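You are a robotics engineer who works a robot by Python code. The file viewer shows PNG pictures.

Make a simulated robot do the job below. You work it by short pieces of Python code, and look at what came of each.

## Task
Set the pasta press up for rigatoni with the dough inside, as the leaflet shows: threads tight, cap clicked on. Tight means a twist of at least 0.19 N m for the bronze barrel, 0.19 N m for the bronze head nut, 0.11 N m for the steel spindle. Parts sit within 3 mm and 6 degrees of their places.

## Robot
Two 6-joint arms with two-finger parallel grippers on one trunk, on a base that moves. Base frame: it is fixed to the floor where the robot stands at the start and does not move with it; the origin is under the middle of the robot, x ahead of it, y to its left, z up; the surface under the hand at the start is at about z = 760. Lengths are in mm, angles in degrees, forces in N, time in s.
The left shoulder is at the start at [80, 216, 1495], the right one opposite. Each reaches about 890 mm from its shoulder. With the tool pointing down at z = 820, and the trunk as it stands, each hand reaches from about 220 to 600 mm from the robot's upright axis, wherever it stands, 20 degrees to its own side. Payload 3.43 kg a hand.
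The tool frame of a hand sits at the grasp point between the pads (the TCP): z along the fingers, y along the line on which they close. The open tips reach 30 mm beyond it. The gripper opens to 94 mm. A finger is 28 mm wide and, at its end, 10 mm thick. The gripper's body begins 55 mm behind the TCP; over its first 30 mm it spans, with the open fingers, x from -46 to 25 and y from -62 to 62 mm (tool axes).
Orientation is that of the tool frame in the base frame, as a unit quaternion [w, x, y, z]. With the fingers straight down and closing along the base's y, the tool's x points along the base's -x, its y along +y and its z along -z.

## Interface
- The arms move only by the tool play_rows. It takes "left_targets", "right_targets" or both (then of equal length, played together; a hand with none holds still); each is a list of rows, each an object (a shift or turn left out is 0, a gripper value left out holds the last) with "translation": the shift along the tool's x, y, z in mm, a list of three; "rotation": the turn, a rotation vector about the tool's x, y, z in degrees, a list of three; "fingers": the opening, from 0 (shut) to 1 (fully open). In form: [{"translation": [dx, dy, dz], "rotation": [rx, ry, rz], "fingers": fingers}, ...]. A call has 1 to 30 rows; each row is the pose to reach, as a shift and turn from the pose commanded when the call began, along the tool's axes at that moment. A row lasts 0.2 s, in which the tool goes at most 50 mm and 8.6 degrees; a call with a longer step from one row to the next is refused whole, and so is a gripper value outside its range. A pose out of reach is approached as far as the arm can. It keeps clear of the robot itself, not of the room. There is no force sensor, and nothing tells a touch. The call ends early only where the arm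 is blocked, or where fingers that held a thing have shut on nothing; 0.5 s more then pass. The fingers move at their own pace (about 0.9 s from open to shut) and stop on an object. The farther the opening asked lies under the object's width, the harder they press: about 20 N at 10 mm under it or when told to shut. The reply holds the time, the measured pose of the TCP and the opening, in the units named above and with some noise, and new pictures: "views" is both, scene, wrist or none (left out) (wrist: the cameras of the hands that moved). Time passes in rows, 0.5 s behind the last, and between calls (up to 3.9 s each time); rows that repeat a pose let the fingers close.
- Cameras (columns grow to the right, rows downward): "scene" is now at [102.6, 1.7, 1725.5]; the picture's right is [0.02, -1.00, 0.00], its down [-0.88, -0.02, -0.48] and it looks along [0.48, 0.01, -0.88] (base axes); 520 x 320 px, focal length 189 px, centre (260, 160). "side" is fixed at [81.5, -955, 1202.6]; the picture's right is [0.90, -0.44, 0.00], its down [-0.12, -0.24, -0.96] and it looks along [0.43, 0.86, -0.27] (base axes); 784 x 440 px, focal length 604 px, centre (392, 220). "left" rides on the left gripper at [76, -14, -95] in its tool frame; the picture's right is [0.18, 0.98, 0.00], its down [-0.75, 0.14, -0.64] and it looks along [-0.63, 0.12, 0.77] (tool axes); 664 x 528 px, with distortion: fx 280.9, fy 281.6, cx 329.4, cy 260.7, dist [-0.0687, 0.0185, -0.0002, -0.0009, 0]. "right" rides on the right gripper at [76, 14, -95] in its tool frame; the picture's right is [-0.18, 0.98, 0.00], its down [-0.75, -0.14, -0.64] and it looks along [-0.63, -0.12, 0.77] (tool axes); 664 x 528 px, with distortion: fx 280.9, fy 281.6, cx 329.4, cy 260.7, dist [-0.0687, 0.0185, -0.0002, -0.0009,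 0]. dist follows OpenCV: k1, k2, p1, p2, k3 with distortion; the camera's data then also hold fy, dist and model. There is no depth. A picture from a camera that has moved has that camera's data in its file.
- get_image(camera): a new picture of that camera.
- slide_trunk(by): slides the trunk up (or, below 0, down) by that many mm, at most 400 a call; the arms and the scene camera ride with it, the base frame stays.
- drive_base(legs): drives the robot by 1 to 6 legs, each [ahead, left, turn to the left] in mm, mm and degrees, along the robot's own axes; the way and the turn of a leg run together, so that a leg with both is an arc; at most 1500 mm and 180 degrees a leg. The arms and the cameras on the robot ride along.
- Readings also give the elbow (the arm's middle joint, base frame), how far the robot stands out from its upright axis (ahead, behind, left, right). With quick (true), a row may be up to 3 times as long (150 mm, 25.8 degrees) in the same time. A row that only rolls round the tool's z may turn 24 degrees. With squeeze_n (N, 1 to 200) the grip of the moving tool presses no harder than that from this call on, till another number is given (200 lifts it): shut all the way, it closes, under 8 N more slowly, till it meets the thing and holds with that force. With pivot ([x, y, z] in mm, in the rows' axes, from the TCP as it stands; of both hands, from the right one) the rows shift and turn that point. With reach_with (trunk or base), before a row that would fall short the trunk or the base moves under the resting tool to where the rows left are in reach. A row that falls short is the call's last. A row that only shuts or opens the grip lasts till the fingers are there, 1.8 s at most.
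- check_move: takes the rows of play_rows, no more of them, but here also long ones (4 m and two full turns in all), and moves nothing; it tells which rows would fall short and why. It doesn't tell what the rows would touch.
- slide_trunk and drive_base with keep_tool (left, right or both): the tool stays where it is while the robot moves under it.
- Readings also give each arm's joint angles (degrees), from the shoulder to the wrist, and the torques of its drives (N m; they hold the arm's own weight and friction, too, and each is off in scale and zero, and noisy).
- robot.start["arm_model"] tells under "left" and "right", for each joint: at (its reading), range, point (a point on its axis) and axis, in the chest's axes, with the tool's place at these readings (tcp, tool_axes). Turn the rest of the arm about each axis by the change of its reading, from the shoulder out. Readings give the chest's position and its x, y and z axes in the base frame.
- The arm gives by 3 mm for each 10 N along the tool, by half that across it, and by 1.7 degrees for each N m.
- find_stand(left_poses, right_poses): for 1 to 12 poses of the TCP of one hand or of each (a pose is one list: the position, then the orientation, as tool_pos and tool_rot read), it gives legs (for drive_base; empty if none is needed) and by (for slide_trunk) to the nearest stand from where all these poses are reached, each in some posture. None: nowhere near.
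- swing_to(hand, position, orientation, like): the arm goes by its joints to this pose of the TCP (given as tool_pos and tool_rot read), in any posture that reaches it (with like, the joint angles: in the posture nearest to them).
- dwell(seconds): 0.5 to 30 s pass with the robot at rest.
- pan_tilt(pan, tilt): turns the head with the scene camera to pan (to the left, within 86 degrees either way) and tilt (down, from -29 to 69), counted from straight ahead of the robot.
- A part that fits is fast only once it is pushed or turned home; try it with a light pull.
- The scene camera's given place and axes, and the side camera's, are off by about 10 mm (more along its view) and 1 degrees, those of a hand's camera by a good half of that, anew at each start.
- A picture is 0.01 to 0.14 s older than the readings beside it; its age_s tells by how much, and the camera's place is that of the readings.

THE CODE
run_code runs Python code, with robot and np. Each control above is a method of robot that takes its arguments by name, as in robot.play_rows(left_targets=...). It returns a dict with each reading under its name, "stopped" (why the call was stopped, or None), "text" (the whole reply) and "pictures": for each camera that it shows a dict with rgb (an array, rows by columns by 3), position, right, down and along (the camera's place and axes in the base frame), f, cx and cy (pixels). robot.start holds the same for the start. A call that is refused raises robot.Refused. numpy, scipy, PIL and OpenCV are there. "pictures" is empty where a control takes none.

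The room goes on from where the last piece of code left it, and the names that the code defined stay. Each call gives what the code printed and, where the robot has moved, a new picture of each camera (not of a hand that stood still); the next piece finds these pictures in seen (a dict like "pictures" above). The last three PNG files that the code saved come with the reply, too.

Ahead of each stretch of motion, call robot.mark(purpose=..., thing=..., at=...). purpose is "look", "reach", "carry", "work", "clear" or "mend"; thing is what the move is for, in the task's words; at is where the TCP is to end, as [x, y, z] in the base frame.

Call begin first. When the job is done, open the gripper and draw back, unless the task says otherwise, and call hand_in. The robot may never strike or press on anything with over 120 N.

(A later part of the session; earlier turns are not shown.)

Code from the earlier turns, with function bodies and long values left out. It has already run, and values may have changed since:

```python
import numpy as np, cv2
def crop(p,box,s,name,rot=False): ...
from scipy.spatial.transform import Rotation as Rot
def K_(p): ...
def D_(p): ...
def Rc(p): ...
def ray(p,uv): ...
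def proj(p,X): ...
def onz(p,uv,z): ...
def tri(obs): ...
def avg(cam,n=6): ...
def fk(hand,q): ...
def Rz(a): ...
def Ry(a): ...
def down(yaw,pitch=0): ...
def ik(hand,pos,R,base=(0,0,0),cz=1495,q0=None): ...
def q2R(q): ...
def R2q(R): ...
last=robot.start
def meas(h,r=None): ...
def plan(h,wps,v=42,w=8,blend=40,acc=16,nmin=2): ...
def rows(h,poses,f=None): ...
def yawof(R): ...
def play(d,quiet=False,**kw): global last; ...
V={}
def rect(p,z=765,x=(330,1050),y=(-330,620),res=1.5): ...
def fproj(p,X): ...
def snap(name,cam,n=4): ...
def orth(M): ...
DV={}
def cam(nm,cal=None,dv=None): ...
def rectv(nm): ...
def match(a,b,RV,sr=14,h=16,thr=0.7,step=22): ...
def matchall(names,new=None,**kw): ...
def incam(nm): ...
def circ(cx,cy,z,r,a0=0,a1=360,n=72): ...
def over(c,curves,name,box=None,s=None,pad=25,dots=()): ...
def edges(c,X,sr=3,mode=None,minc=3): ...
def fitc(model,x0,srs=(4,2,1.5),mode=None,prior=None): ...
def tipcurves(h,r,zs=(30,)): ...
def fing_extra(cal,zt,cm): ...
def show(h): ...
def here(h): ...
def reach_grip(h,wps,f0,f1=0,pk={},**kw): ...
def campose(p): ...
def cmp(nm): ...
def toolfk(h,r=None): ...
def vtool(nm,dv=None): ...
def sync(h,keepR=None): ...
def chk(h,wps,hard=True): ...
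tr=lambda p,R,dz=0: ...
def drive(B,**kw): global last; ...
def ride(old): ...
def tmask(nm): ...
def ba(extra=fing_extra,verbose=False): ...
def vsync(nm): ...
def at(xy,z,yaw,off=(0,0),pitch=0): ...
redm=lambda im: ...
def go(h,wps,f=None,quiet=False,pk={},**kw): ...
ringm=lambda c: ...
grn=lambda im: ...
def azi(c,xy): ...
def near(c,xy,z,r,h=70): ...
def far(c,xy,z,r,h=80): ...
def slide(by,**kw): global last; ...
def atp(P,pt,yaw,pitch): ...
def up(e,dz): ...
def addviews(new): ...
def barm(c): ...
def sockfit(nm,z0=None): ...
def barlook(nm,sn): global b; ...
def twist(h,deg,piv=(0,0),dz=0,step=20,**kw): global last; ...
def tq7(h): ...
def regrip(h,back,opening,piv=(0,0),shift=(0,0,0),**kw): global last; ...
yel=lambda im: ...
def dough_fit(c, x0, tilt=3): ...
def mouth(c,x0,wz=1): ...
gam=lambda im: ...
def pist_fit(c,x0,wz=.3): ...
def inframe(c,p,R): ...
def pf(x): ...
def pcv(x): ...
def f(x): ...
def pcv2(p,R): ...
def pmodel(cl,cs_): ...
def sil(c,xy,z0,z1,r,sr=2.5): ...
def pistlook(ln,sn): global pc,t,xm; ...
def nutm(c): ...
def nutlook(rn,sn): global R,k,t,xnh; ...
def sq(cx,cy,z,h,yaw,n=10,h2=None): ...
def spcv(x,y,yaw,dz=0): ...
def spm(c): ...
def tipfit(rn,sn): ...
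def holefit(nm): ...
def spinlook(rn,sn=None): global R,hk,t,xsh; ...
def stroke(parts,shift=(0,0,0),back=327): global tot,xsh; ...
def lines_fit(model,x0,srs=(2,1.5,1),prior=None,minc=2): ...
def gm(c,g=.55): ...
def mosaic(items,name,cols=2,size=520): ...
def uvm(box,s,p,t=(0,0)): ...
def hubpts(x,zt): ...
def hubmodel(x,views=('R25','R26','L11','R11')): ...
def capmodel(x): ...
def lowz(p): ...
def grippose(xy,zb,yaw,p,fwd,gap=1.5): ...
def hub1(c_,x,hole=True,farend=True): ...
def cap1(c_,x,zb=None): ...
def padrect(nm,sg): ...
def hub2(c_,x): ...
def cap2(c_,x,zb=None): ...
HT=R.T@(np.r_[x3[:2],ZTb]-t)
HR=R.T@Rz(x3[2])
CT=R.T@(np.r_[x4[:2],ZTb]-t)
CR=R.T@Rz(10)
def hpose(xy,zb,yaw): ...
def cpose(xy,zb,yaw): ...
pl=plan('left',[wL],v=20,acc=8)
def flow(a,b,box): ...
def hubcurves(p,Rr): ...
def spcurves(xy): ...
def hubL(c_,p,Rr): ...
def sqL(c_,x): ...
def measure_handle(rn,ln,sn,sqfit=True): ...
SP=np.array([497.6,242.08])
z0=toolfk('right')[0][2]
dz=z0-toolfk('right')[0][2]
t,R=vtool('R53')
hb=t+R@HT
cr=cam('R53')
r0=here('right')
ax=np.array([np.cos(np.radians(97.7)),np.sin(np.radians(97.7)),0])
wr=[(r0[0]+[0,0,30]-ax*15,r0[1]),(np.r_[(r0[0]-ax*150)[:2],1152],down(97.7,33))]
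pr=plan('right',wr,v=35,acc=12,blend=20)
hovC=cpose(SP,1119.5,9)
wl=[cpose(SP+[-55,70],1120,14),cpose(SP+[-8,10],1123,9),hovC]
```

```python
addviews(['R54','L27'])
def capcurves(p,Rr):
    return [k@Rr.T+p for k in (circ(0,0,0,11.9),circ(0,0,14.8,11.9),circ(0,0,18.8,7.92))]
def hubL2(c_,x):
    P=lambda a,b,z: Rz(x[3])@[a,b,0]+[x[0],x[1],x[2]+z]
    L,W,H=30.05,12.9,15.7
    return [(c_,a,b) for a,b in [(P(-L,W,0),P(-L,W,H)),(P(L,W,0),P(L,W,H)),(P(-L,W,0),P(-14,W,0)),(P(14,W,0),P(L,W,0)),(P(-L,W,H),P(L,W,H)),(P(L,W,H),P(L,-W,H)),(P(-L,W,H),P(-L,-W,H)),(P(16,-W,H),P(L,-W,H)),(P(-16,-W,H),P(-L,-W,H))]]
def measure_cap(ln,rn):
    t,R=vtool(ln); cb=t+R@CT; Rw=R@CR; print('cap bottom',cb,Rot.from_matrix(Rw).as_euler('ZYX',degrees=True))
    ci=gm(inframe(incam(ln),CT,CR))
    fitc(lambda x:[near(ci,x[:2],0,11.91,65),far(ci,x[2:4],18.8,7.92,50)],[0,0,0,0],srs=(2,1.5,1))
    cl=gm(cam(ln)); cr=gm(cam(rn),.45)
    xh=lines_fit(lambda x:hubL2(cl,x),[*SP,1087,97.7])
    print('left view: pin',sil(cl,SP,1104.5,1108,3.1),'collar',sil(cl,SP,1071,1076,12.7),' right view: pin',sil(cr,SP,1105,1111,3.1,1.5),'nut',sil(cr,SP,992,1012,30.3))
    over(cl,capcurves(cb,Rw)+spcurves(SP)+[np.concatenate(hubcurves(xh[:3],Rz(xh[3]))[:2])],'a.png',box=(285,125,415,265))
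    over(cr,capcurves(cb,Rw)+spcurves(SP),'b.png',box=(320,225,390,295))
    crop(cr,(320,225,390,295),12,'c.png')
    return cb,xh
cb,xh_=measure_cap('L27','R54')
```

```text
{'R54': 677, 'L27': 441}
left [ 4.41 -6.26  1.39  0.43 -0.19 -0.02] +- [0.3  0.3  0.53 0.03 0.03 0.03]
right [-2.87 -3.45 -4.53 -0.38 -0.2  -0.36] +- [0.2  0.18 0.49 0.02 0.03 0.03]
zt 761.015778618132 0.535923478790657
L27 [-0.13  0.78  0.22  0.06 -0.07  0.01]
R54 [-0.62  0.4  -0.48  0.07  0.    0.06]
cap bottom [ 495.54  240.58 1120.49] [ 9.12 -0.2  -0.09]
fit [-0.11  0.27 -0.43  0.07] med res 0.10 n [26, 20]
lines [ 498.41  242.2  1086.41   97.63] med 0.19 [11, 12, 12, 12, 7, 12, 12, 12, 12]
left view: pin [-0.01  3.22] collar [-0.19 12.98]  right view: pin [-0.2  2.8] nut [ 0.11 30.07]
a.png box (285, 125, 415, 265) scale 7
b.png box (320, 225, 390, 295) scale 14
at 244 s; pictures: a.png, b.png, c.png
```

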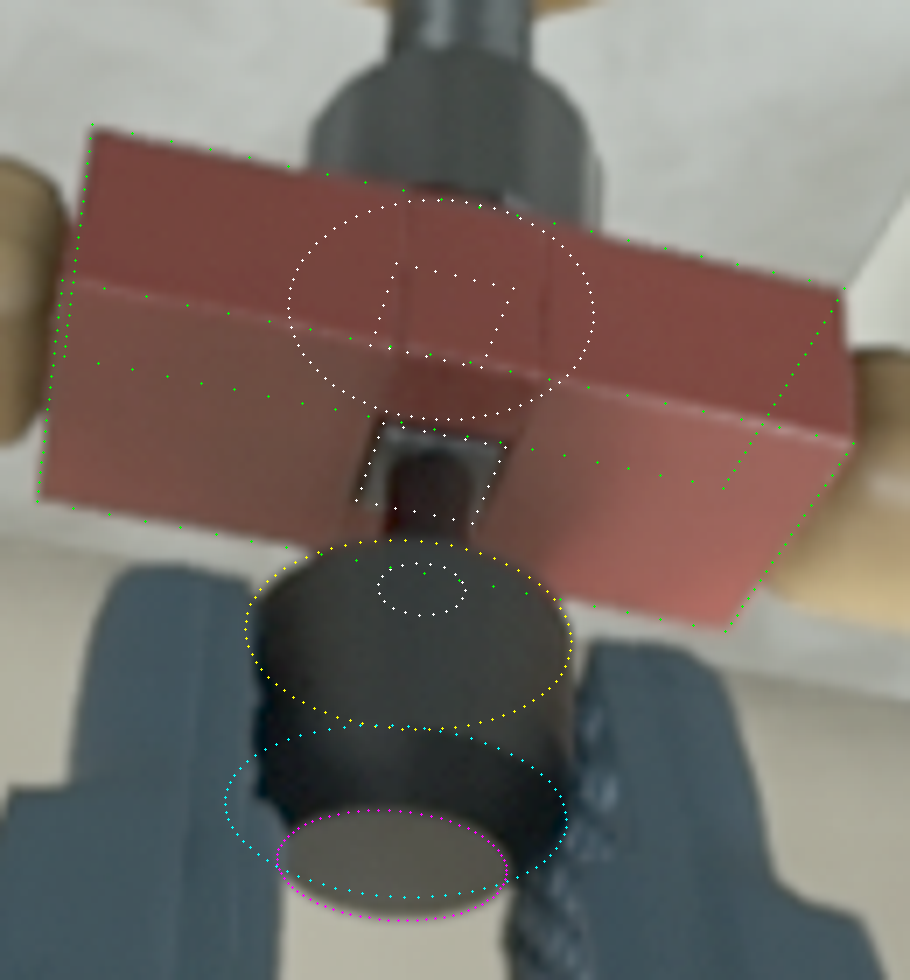

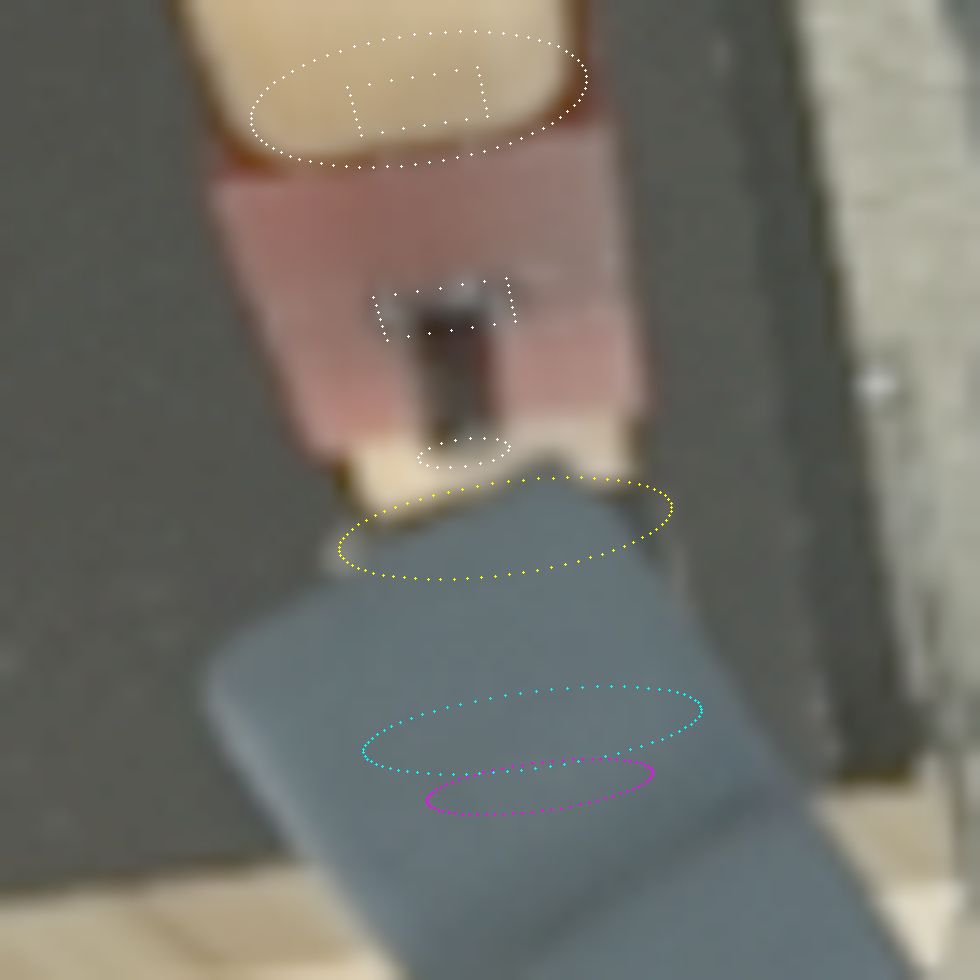

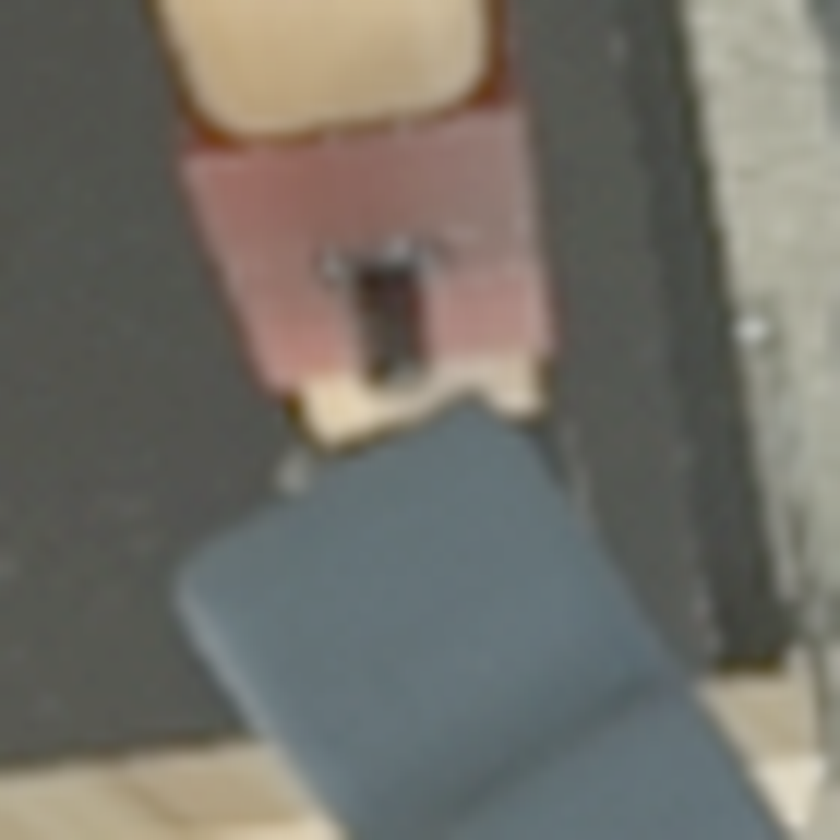

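```python
l0=here('left')
go('left',[(l0[0]+[2.3,1.3,-4.5],l0[1])],0,pk=dict(v=3,acc=2))
snap('R55','right'); snap('L28','left')
DV['R55']=np.zeros(6); V['R55']['T2']=vtool('R54')
addviews(['L28'])
cb,xh_=measure_cap('L28','R55')
def fingerfit(ln,rn):
    t,R=vtool(ln); c_=gm(inframe(cam(rn),t,R),.45); w=V[ln]['r']['left_gripper_width']/2
    m=lambda x:[(c_,np.array([x[0]+x[1],-w-3,5]),np.array([x[0]+x[1],-w-3,22])),(c_,np.array([x[0]-x[1],-w-3,5]),np.array([x[0]-x[1],-w-3,25])),(c_,np.array([-3,-w-7,x[2]]),np.array([11,-w-7,x[2]]))]
    return lines_fit(m,[0,14,29],minc=1)
fingerfit('L27','R54'); fingerfit('L28','R55')
```

```text
left t 245.2 fk [ 493.1   240.7  1147.72] err [-1.42 -2.35  0.39] read-fk [-0.5   1.3   0.08] rot err [-0.07 -0.2   0.03] yaw 9.2 w 23.0 
   q [-1.8, -4.7, 0.0, 139.1, 1.1, -109.1, -1.5] tq [0.43, 5.64, 0.41, 5.4, 0.15, 0.59, -0.04] chest [122.7, -51.9, 1501.6] 
{'L28': 582}
left [ 4.43 -6.22  1.32  0.43 -0.19 -0.02] +- [0.29 0.3  0.52 0.02 0.03 0.03]
right [-2.86 -3.46 -4.58 -0.38 -0.2  -0.36] +- [0.2  0.18 0.49 0.02 0.03 0.03]
zt 761.0587181200809 0.5339257007063763
L28 [-0.58  0.2   0.06 -0.   -0.01  0.05]
cap bottom [ 497.8   241.59 1115.64] [ 9.1  -0.16 -0.1 ]
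fit [-0.22  0.22 -0.39  0.07] med res 0.10 n [23, 20]
lines [ 498.59  242.32 1086.66   97.62] med 0.24 [12, 12, 12, 12, 10, 11, 12, 7, 12]
left view: pin [-0.05  3.36] collar [-0.29 12.87]  right view: pin [-0.3  2.8] nut [ 0.11 30.07]
a.png box (285, 125, 415, 265) scale 7
b.png box (320, 225, 390, 295) scale 14
lines [ 0.21 14.5  29.99] med 0.18 [11, 7, 9]
lines [-0.26 15.17 31.59] med 0.17 [11, 10, 8]
at 245 s; pictures: scene, left, side, a.png, b.png, c.png
```

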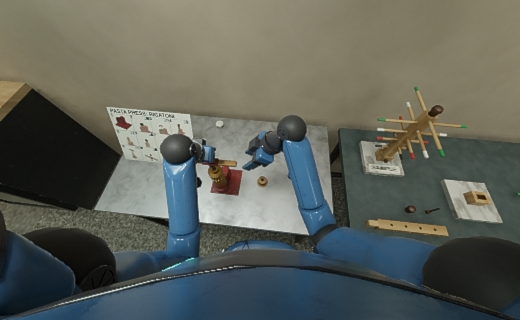

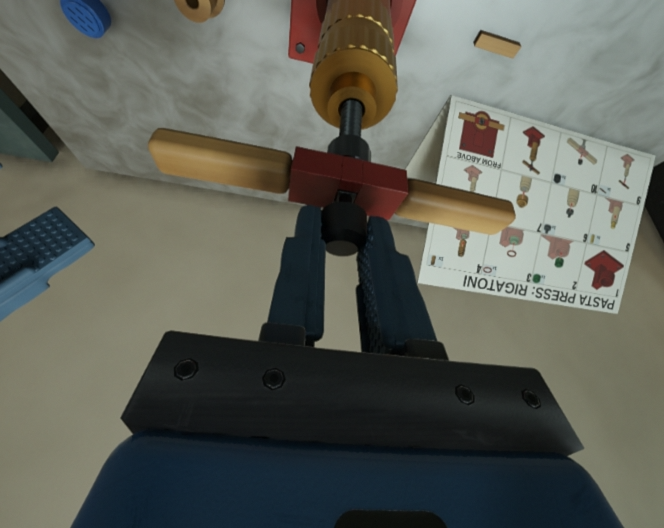

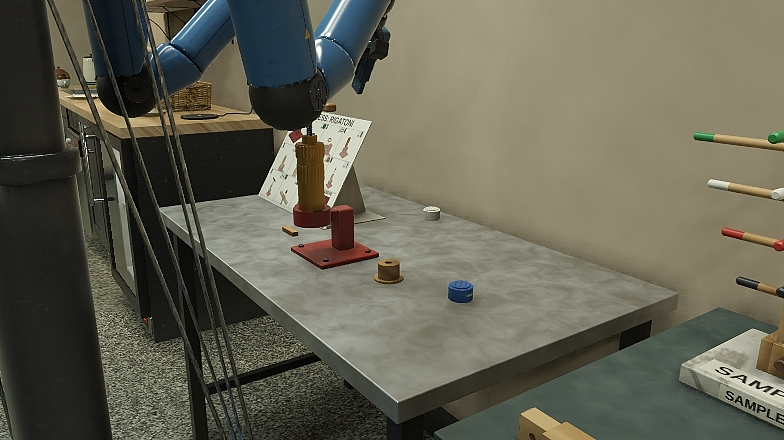

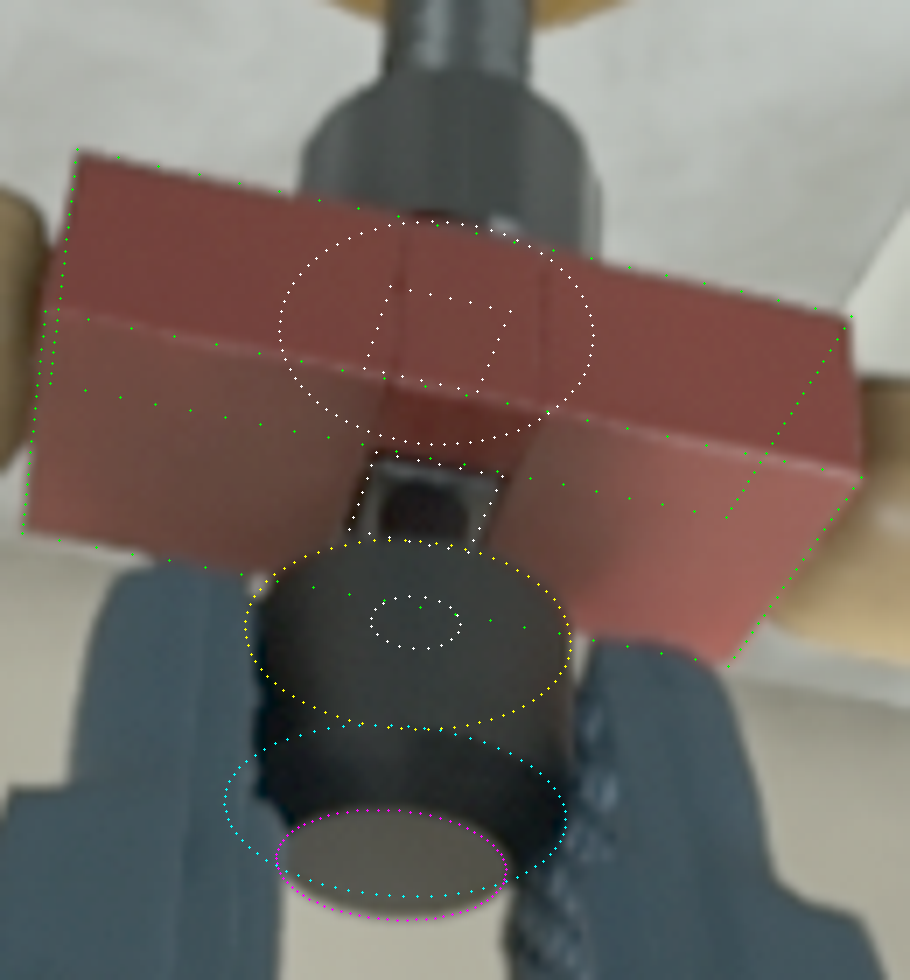

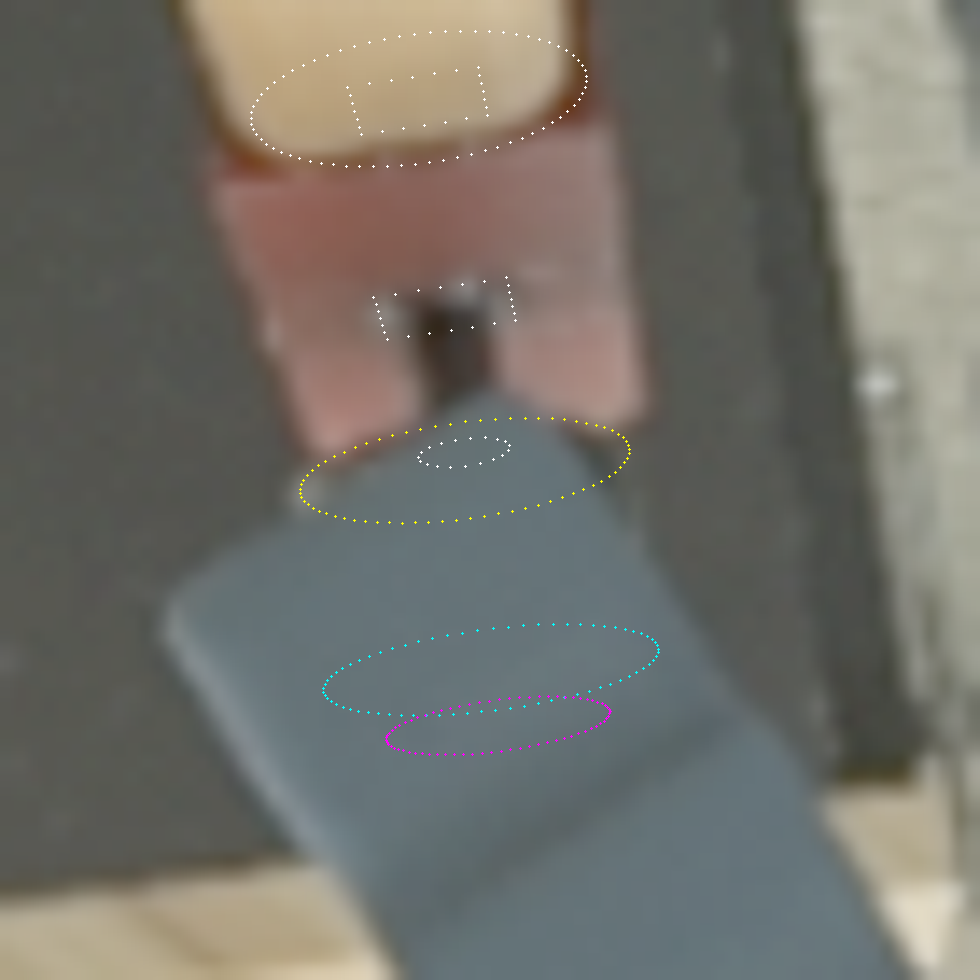

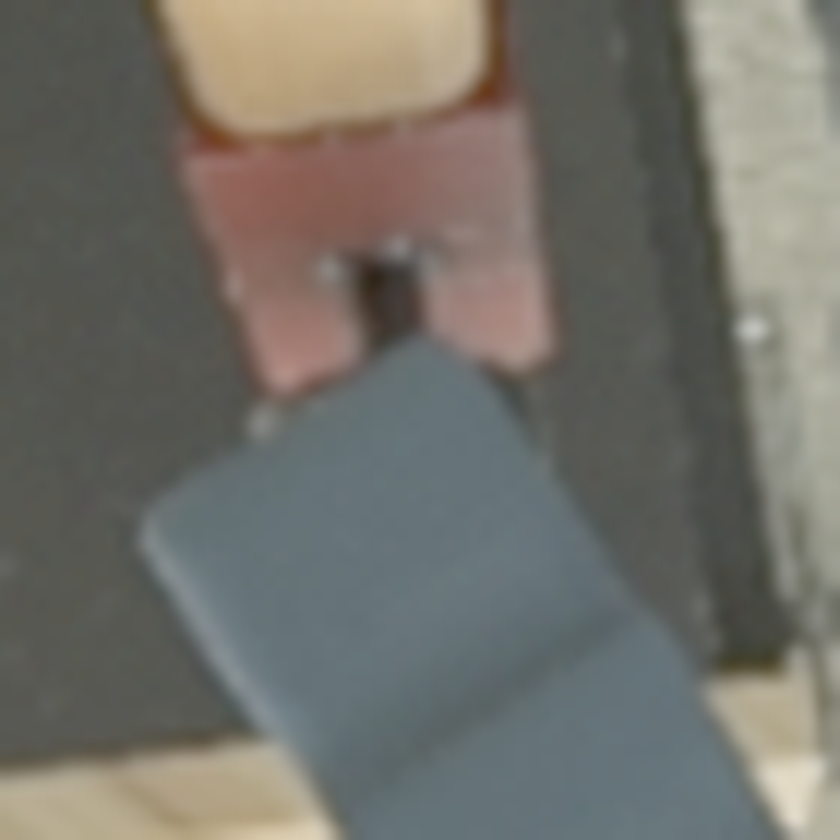

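```python
l0=here('left'); z0=toolfk('left')[0][2]; d=np.array([.4,.35,0]); tq0=np.array(last['left_joint torques'])
play({'left':([(l0[0]+d+[0,0,-z],l0[1]) for z in (1,2.5,4,5.5)],0)})
dz=z0-toolfk('left')[0][2]; print('went down',dz)
if dz>4.3:
    play({'left':([(l0[0]+d+[0,0,-z],l0[1]) for z in (7.5,9.5,11.5,13)],0)})
    print('went down',z0-toolfk('left')[0][2])
snap('R56','right'); snap('L29','left')
DV['R56']=np.zeros(6); V['R56']['T2']=vtool('R54')
addviews(['L29'])
try: cb,xh_=measure_cap('L29','R56')
except Exception as e: print(e); crop(gm(V['L29']),(285,125,415,265),7,'a.png'); crop(gm(V['R56'],.45),(320,215,390,285),12,'b.png')
```

```text
left t 246.2 fk [ 493.13  241.1  1142.6 ] err [-1.79 -2.31  0.78] read-fk [-0.33  1.   -0.4 ] rot err [-0.03 -0.09  0.12] yaw 9.3 w 23.0 
   q [-1.8, -5.2, 0.0, 138.5, 1.0, -108.1, -1.5] tq [0.31, 5.6, 0.37, 5.72, 0.23, 0.65, -0.04] chest [122.6, -51.9, 1501.6] 
went down 5.114927279723133
left t 247.6 fk [ 492.21  241.98 1137.98] err [-2.71 -1.43  3.65] read-fk [ 0.79  0.12 -0.28] rot err [-0.06 -0.23  0.11] yaw 9.2 w 23.0 
   q [-1.5, -5.8, 0.0, 137.9, 1.2, -106.8, -1.7] tq [1.1, 3.86, 0.35, 3.49, -0.04, -0.02, -0.09] chest [121.3, -52.3, 1502.0] 
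went down 9.736373527530077
{'L29': 774}
left [ 4.52 -6.18  1.42  0.4  -0.2  -0.02] +- [0.28 0.29 0.52 0.02 0.03 0.03]
right [-2.86 -3.48 -4.59 -0.38 -0.2  -0.36] +- [0.19 0.18 0.49 0.02 0.03 0.03]
zt 761.0563587322713 0.5321970750234891
L29 [ 0.18 -0.07 -0.52  0.08 -0.23 -0.05]
cap bottom [ 498.3   242.09 1105.37] [ 9.11 -0.43 -0.06]
fit [-0.46  0.13 -0.51  0.12] med res 0.10 n [26, 20]
lines [ 498.34  242.32 1087.16   97.62] med 0.21 [11, 12, 12, 12, 10, 12, 12, 2, 8]
OpenCV(4.12.0) /io/opencv/modules/calib3d/src/undistort.dispatch.cpp:347: error: (-215:Assertion failed) CV_IS_MAT(_src) && CV_IS_MAT(_dst) && (_src->rows == 1 || _src->cols == 1) && (_dst->rows == 1 || _dst->cols == 1) && _src->cols + _src->rows - 1 == _dst->rows + _dst->cols - 1 && (CV_MAT_TYPE(_src->type) == CV_32FC2 || CV_MAT_TYPE(_src->type) == CV_64FC2) && (CV_MAT_TYPE(_dst->type) == CV_32FC2 || CV_MAT_TYPE(_dst->type) == CV_64FC2) in function 'cvUndistortPointsInternal'
at 248 s; pictures: scene, left, side, a.png, b.png
```

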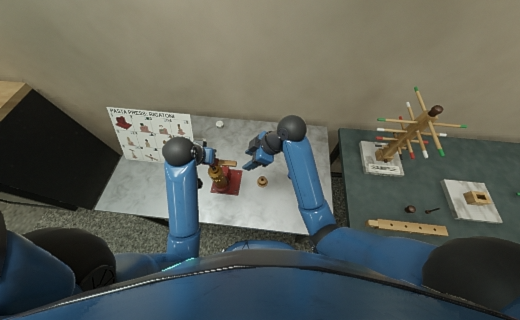

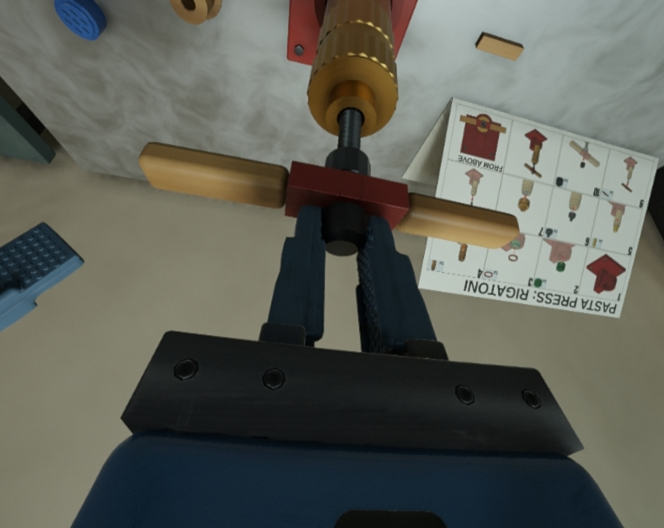

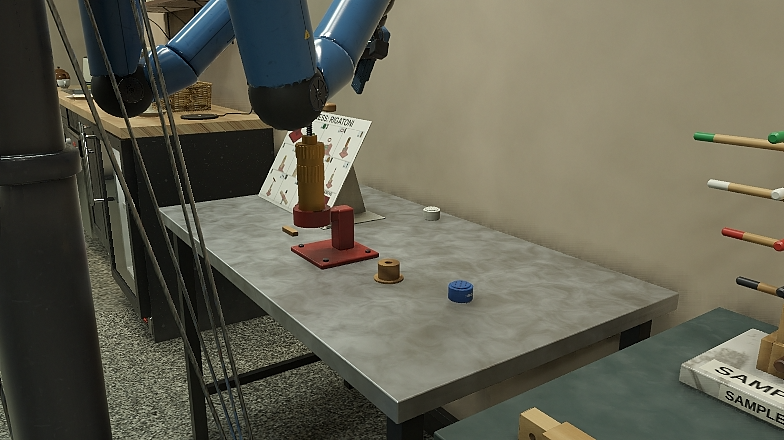

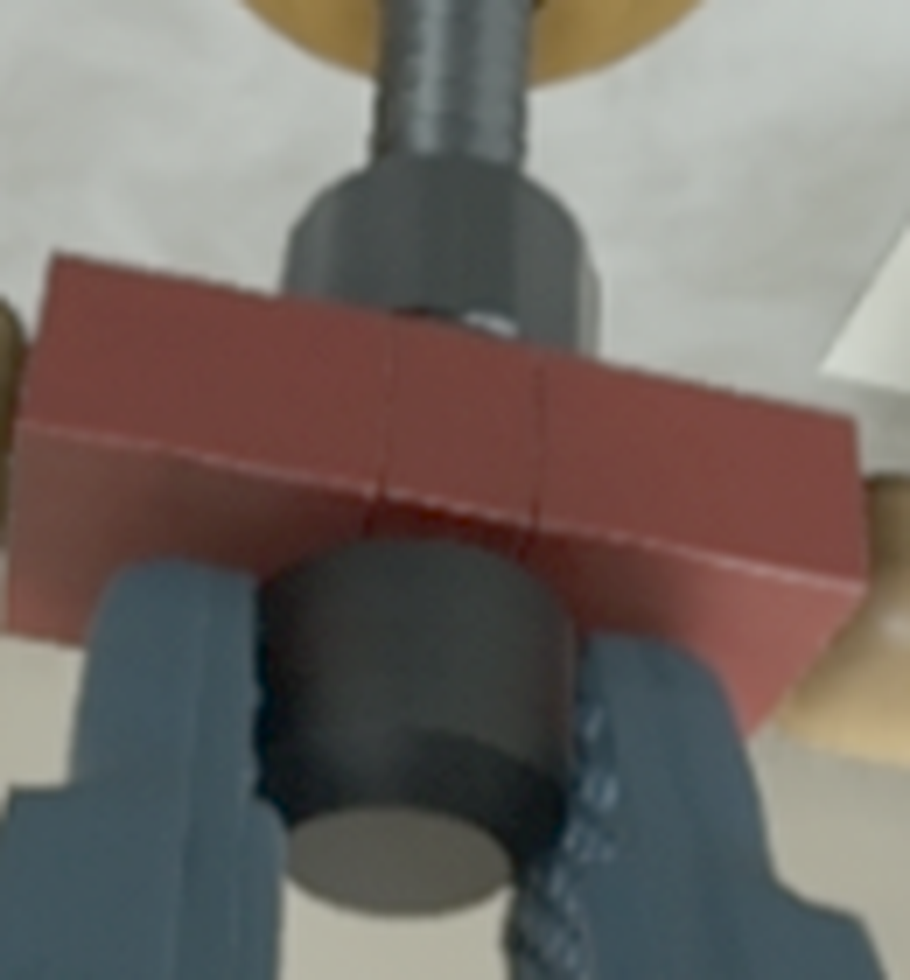

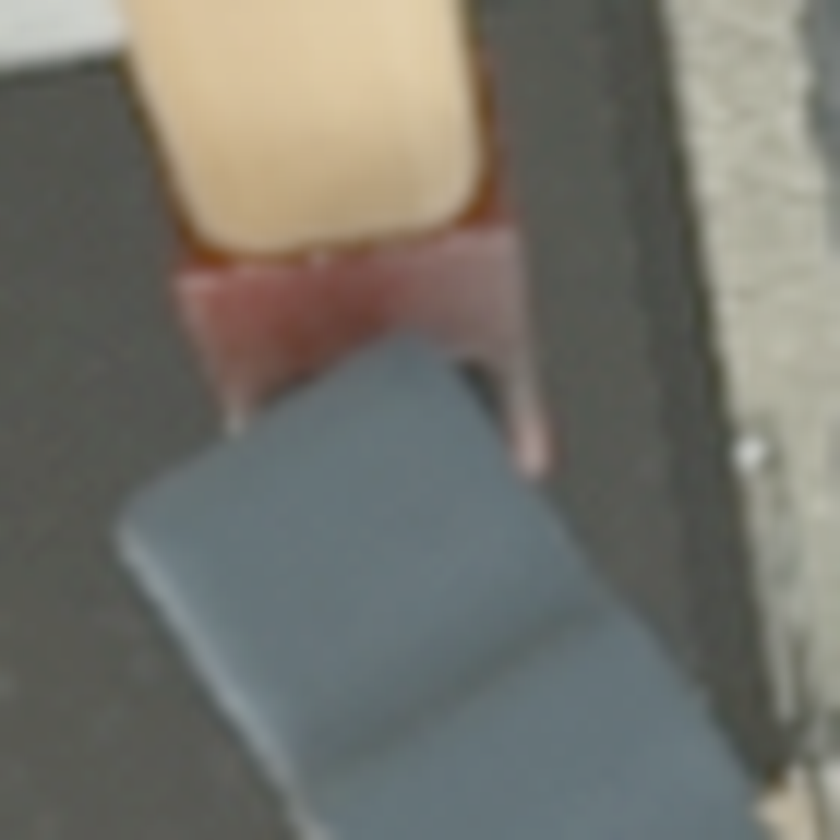

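```python
robot.mark(purpose='work',thing='cap',at=[float(a) for a in cpose(SP,1103,9)[0]])
l1=here('left'); z1=toolfk('left')[0][2]; dn=np.array([.2,.03,-1])
play({'left':([(l1[0]+dn*z,l1[1]) for z in (1.5,3,4.5,5.5)],0)})
print('went down',z1-toolfk('left')[0][2])
def capstate(ln,rn):
    snap(rn,'right'); snap(ln,'left'); addviews([ln])
    t,R=vtool(ln); print('cap bottom if no slip',t+R@CT)
    ci=gm(inframe(incam(ln),CT,CR))
    s=fitc(lambda x:[near(ci,[-.2,x[0]],x[1],11.91,65),far(ci,[-.4,x[0]],18.8+x[2],7.92,50)],[0,0,0],srs=(3,2,1))
    print('slip up',s[1:], 'cap bottom z',(t+R@CT)[2]+s[1:].mean())
    cl=gm(cam(ln)); xh=lines_fit(lambda x:hubL2(cl,x)[:7],[*SP,1087,97.7]); print('hub top',xh[2]+15.7)
    crop(gm(V[ln]),(280,135,420,275),7,'a.png'); crop(gm(V[rn],.45),(320,215,390,285),12,'b.png')
capstate('L30','R57')
```

```text
left t 248.6 fk [ 490.99  241.07 1136.61] err [-5.03 -2.5   7.78] read-fk [ 1.71 -0.07 -0.91] rot err [ 0.05 -0.47  0.25] yaw 9.4 w 23.0 
   q [-1.7, -6.0, 0.0, 137.7, 1.0, -106.2, -1.5] tq [-0.18, -0.26, 0.48, 0.18, 0.25, -0.82, -0.08] chest [119.0, -53.0, 1501.7] 
went down 1.3752642641966304
{'L30': 942}
left [ 4.47 -6.16  1.42  0.41 -0.2  -0.02] +- [0.28 0.29 0.51 0.02 0.03 0.03]
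right [-2.86 -3.48 -4.59 -0.38 -0.2  -0.35] +- [0.19 0.18 0.49 0.02 0.03 0.03]
zt 761.0621769671973 0.5307141713111414
L30 [ 0.44  0.53  0.19  0.    0.08 -0.01]
cap bottom if no slip [ 497.85  241.89 1104.32]
fit [ 0.19 -0.21 -0.05] med res 0.09 n [26, 20]
slip up [-0.21 -0.05] cap bottom z 1104.1963907896286
lines [ 498.33  242.1  1087.12   97.65] med 0.19 [12, 12, 12, 12, 10, 11, 11]
hub top 1102.8218032413881
at 249 s; pictures: scene, side, a.png, b.png
```

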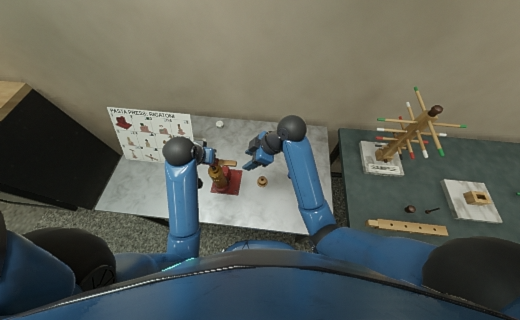

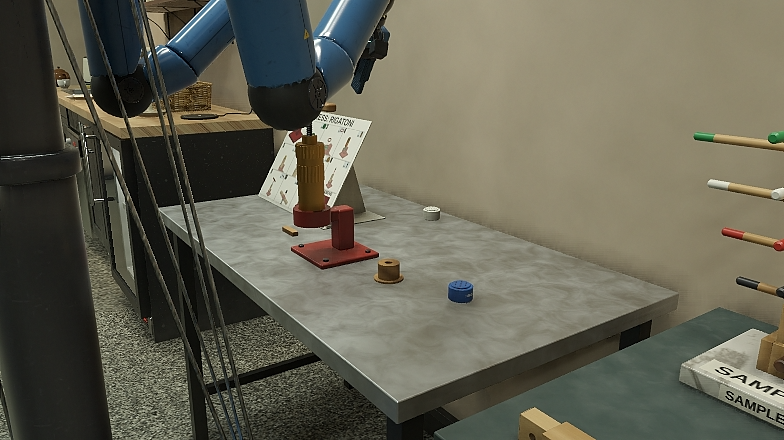

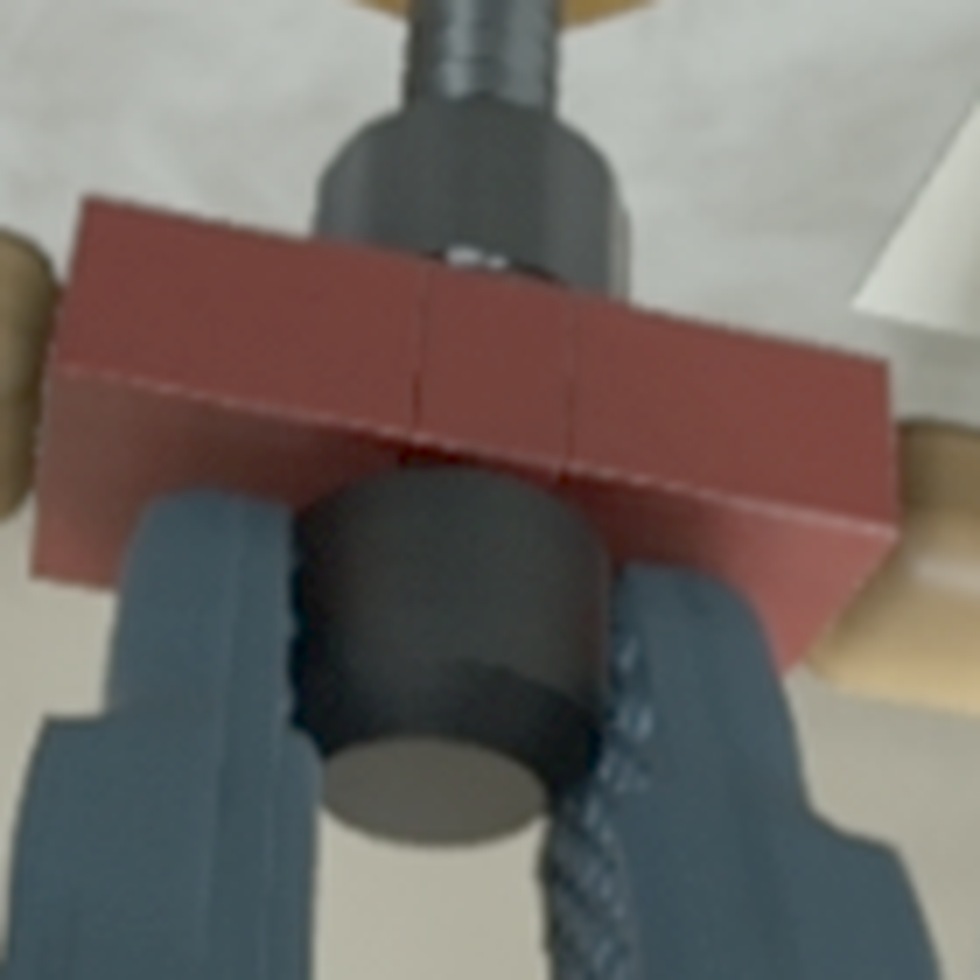

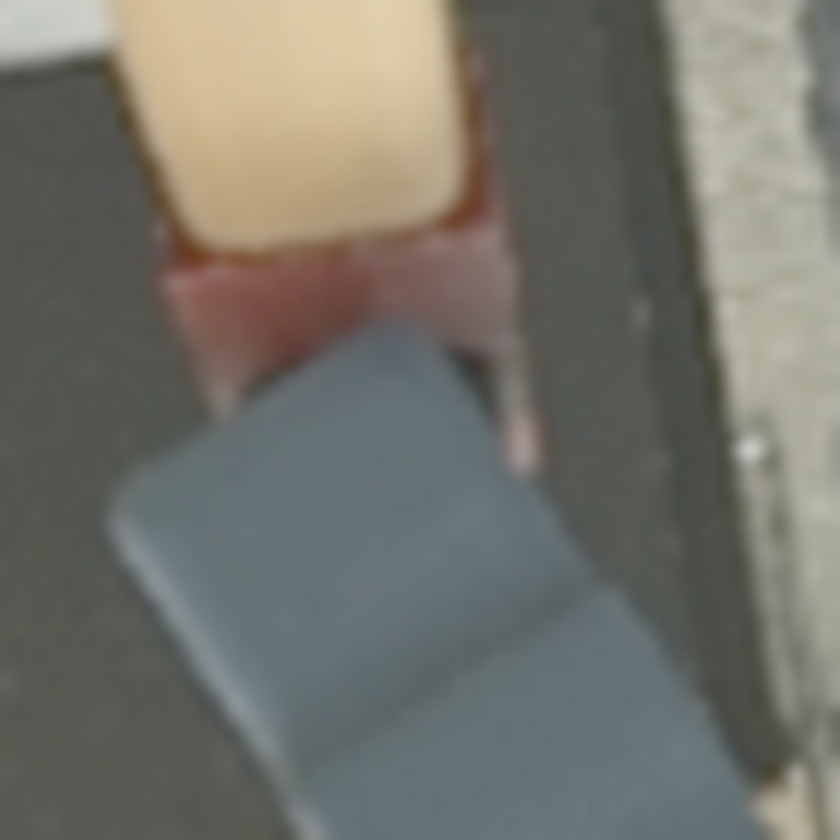

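```python
l2=here('left'); z2=toolfk('left')[0][2]; dn=np.array([.35,.06,-1])
play({'left':([(l2[0]+dn*z,l2[1]) for z in (1.5,3,4.5,5.5)],0)})
print('went down',z2-toolfk('left')[0][2])
capstate('L31','R58')
```

```text
left t 249.6 fk [ 493.3   242.07 1136.29] err [-4.65 -1.83 12.96] read-fk [-1.5  -0.37  0.21] rot err [ 0.16 -0.73  0.17] yaw 9.3 w 23.1 
   q [-1.7, -6.0, 0.0, 137.3, 1.0, -105.6, -1.6] tq [0.1, -0.96, 0.12, -3.29, 0.39, -1.03, -0.08] chest [119.0, -52.6, 1502.3] 
went down 0.31988391411391603
{'L31': 1064}
left [ 4.53 -6.17  1.46  0.41 -0.2  -0.02] +- [0.27 0.28 0.51 0.02 0.03 0.03]
right [-2.86 -3.49 -4.6  -0.38 -0.2  -0.35] +- [0.19 0.18 0.49 0.02 0.03 0.03]
zt 761.0540361032333 0.5293710974086278
L31 [-0.18 -0.22 -0.83 -0.   -0.03  0.01]
cap bottom if no slip [ 498.28  242.06 1103.59]
fit [0.25 0.49 0.56] med res 0.10 n [24, 20]
slip up [0.49 0.56] cap bottom z 1104.1212672310196
lines [ 498.41  242.19 1087.16   97.69] med 0.18 [12, 12, 12, 12, 10, 11, 11]
hub top 1102.8643581565043
at 250 s; pictures: scene, side, a.png, b.png
```

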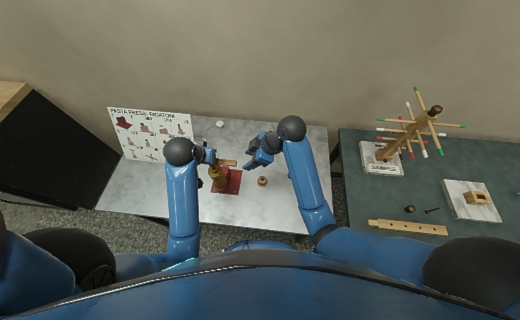

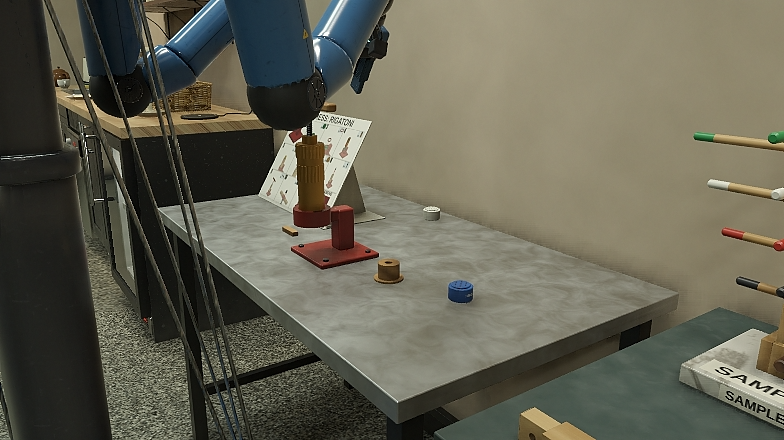

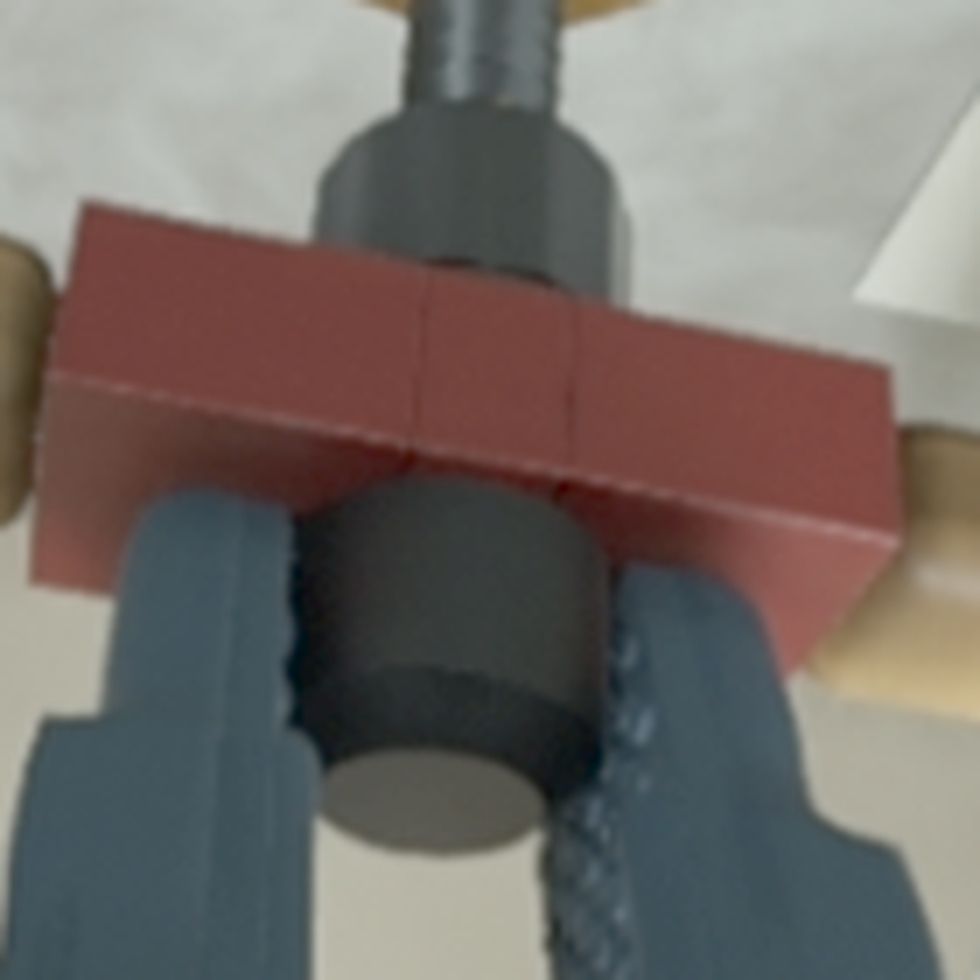

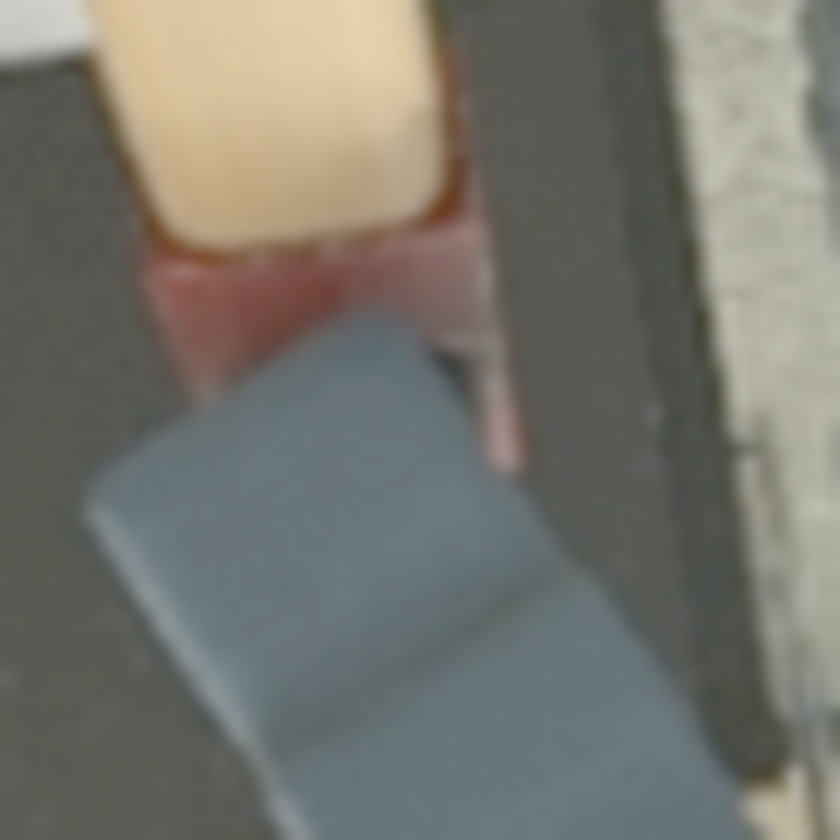

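```python
tgt=(np.r_[l1[0][:2]+[-.5,-.2],1138.8],l1[1])
go('left',[tgt],0,pk=dict(v=4,acc=2.5))
capstate('L32','R59')
```

```text
left t 251.2 fk [ 492.85  242.42 1140.07] err [-1.57 -0.79  1.27] read-fk [-0.75 -0.72  0.73] rot err [-0.1   0.09  0.16] yaw 9.3 w 22.9 
   q [-1.6, -5.3, 0.0, 138.1, 1.1, -107.8, -1.6] tq [0.32, 5.9, 0.25, 5.83, 0.12, 0.45, -0.03] chest [122.1, -51.5, 1501.6] 
{'L32': 1159}
left [ 4.6  -6.13  1.53  0.4  -0.2  -0.02] +- [0.27 0.28 0.5  0.02 0.03 0.02]
right [-2.86 -3.5  -4.61 -0.38 -0.2  -0.35] +- [0.19 0.18 0.49 0.02 0.03 0.03]
zt 761.0351600797903 0.5284022606017943
L32 [-0.02 -0.05 -1.03  0.01 -0.07 -0.04]
cap bottom if no slip [ 497.98  242.28 1107.16]
fit [0.24 0.32 0.61] med res 0.10 n [26, 20]
slip up [0.32 0.61] cap bottom z 1107.6299143866502
lines [ 498.09  242.3  1087.13   97.8 ] med 0.18 [11, 12, 12, 12, 10, 12, 12]
hub top 1102.8302291676002
at 251 s; pictures: scene, left, side, a.png, b.png
```

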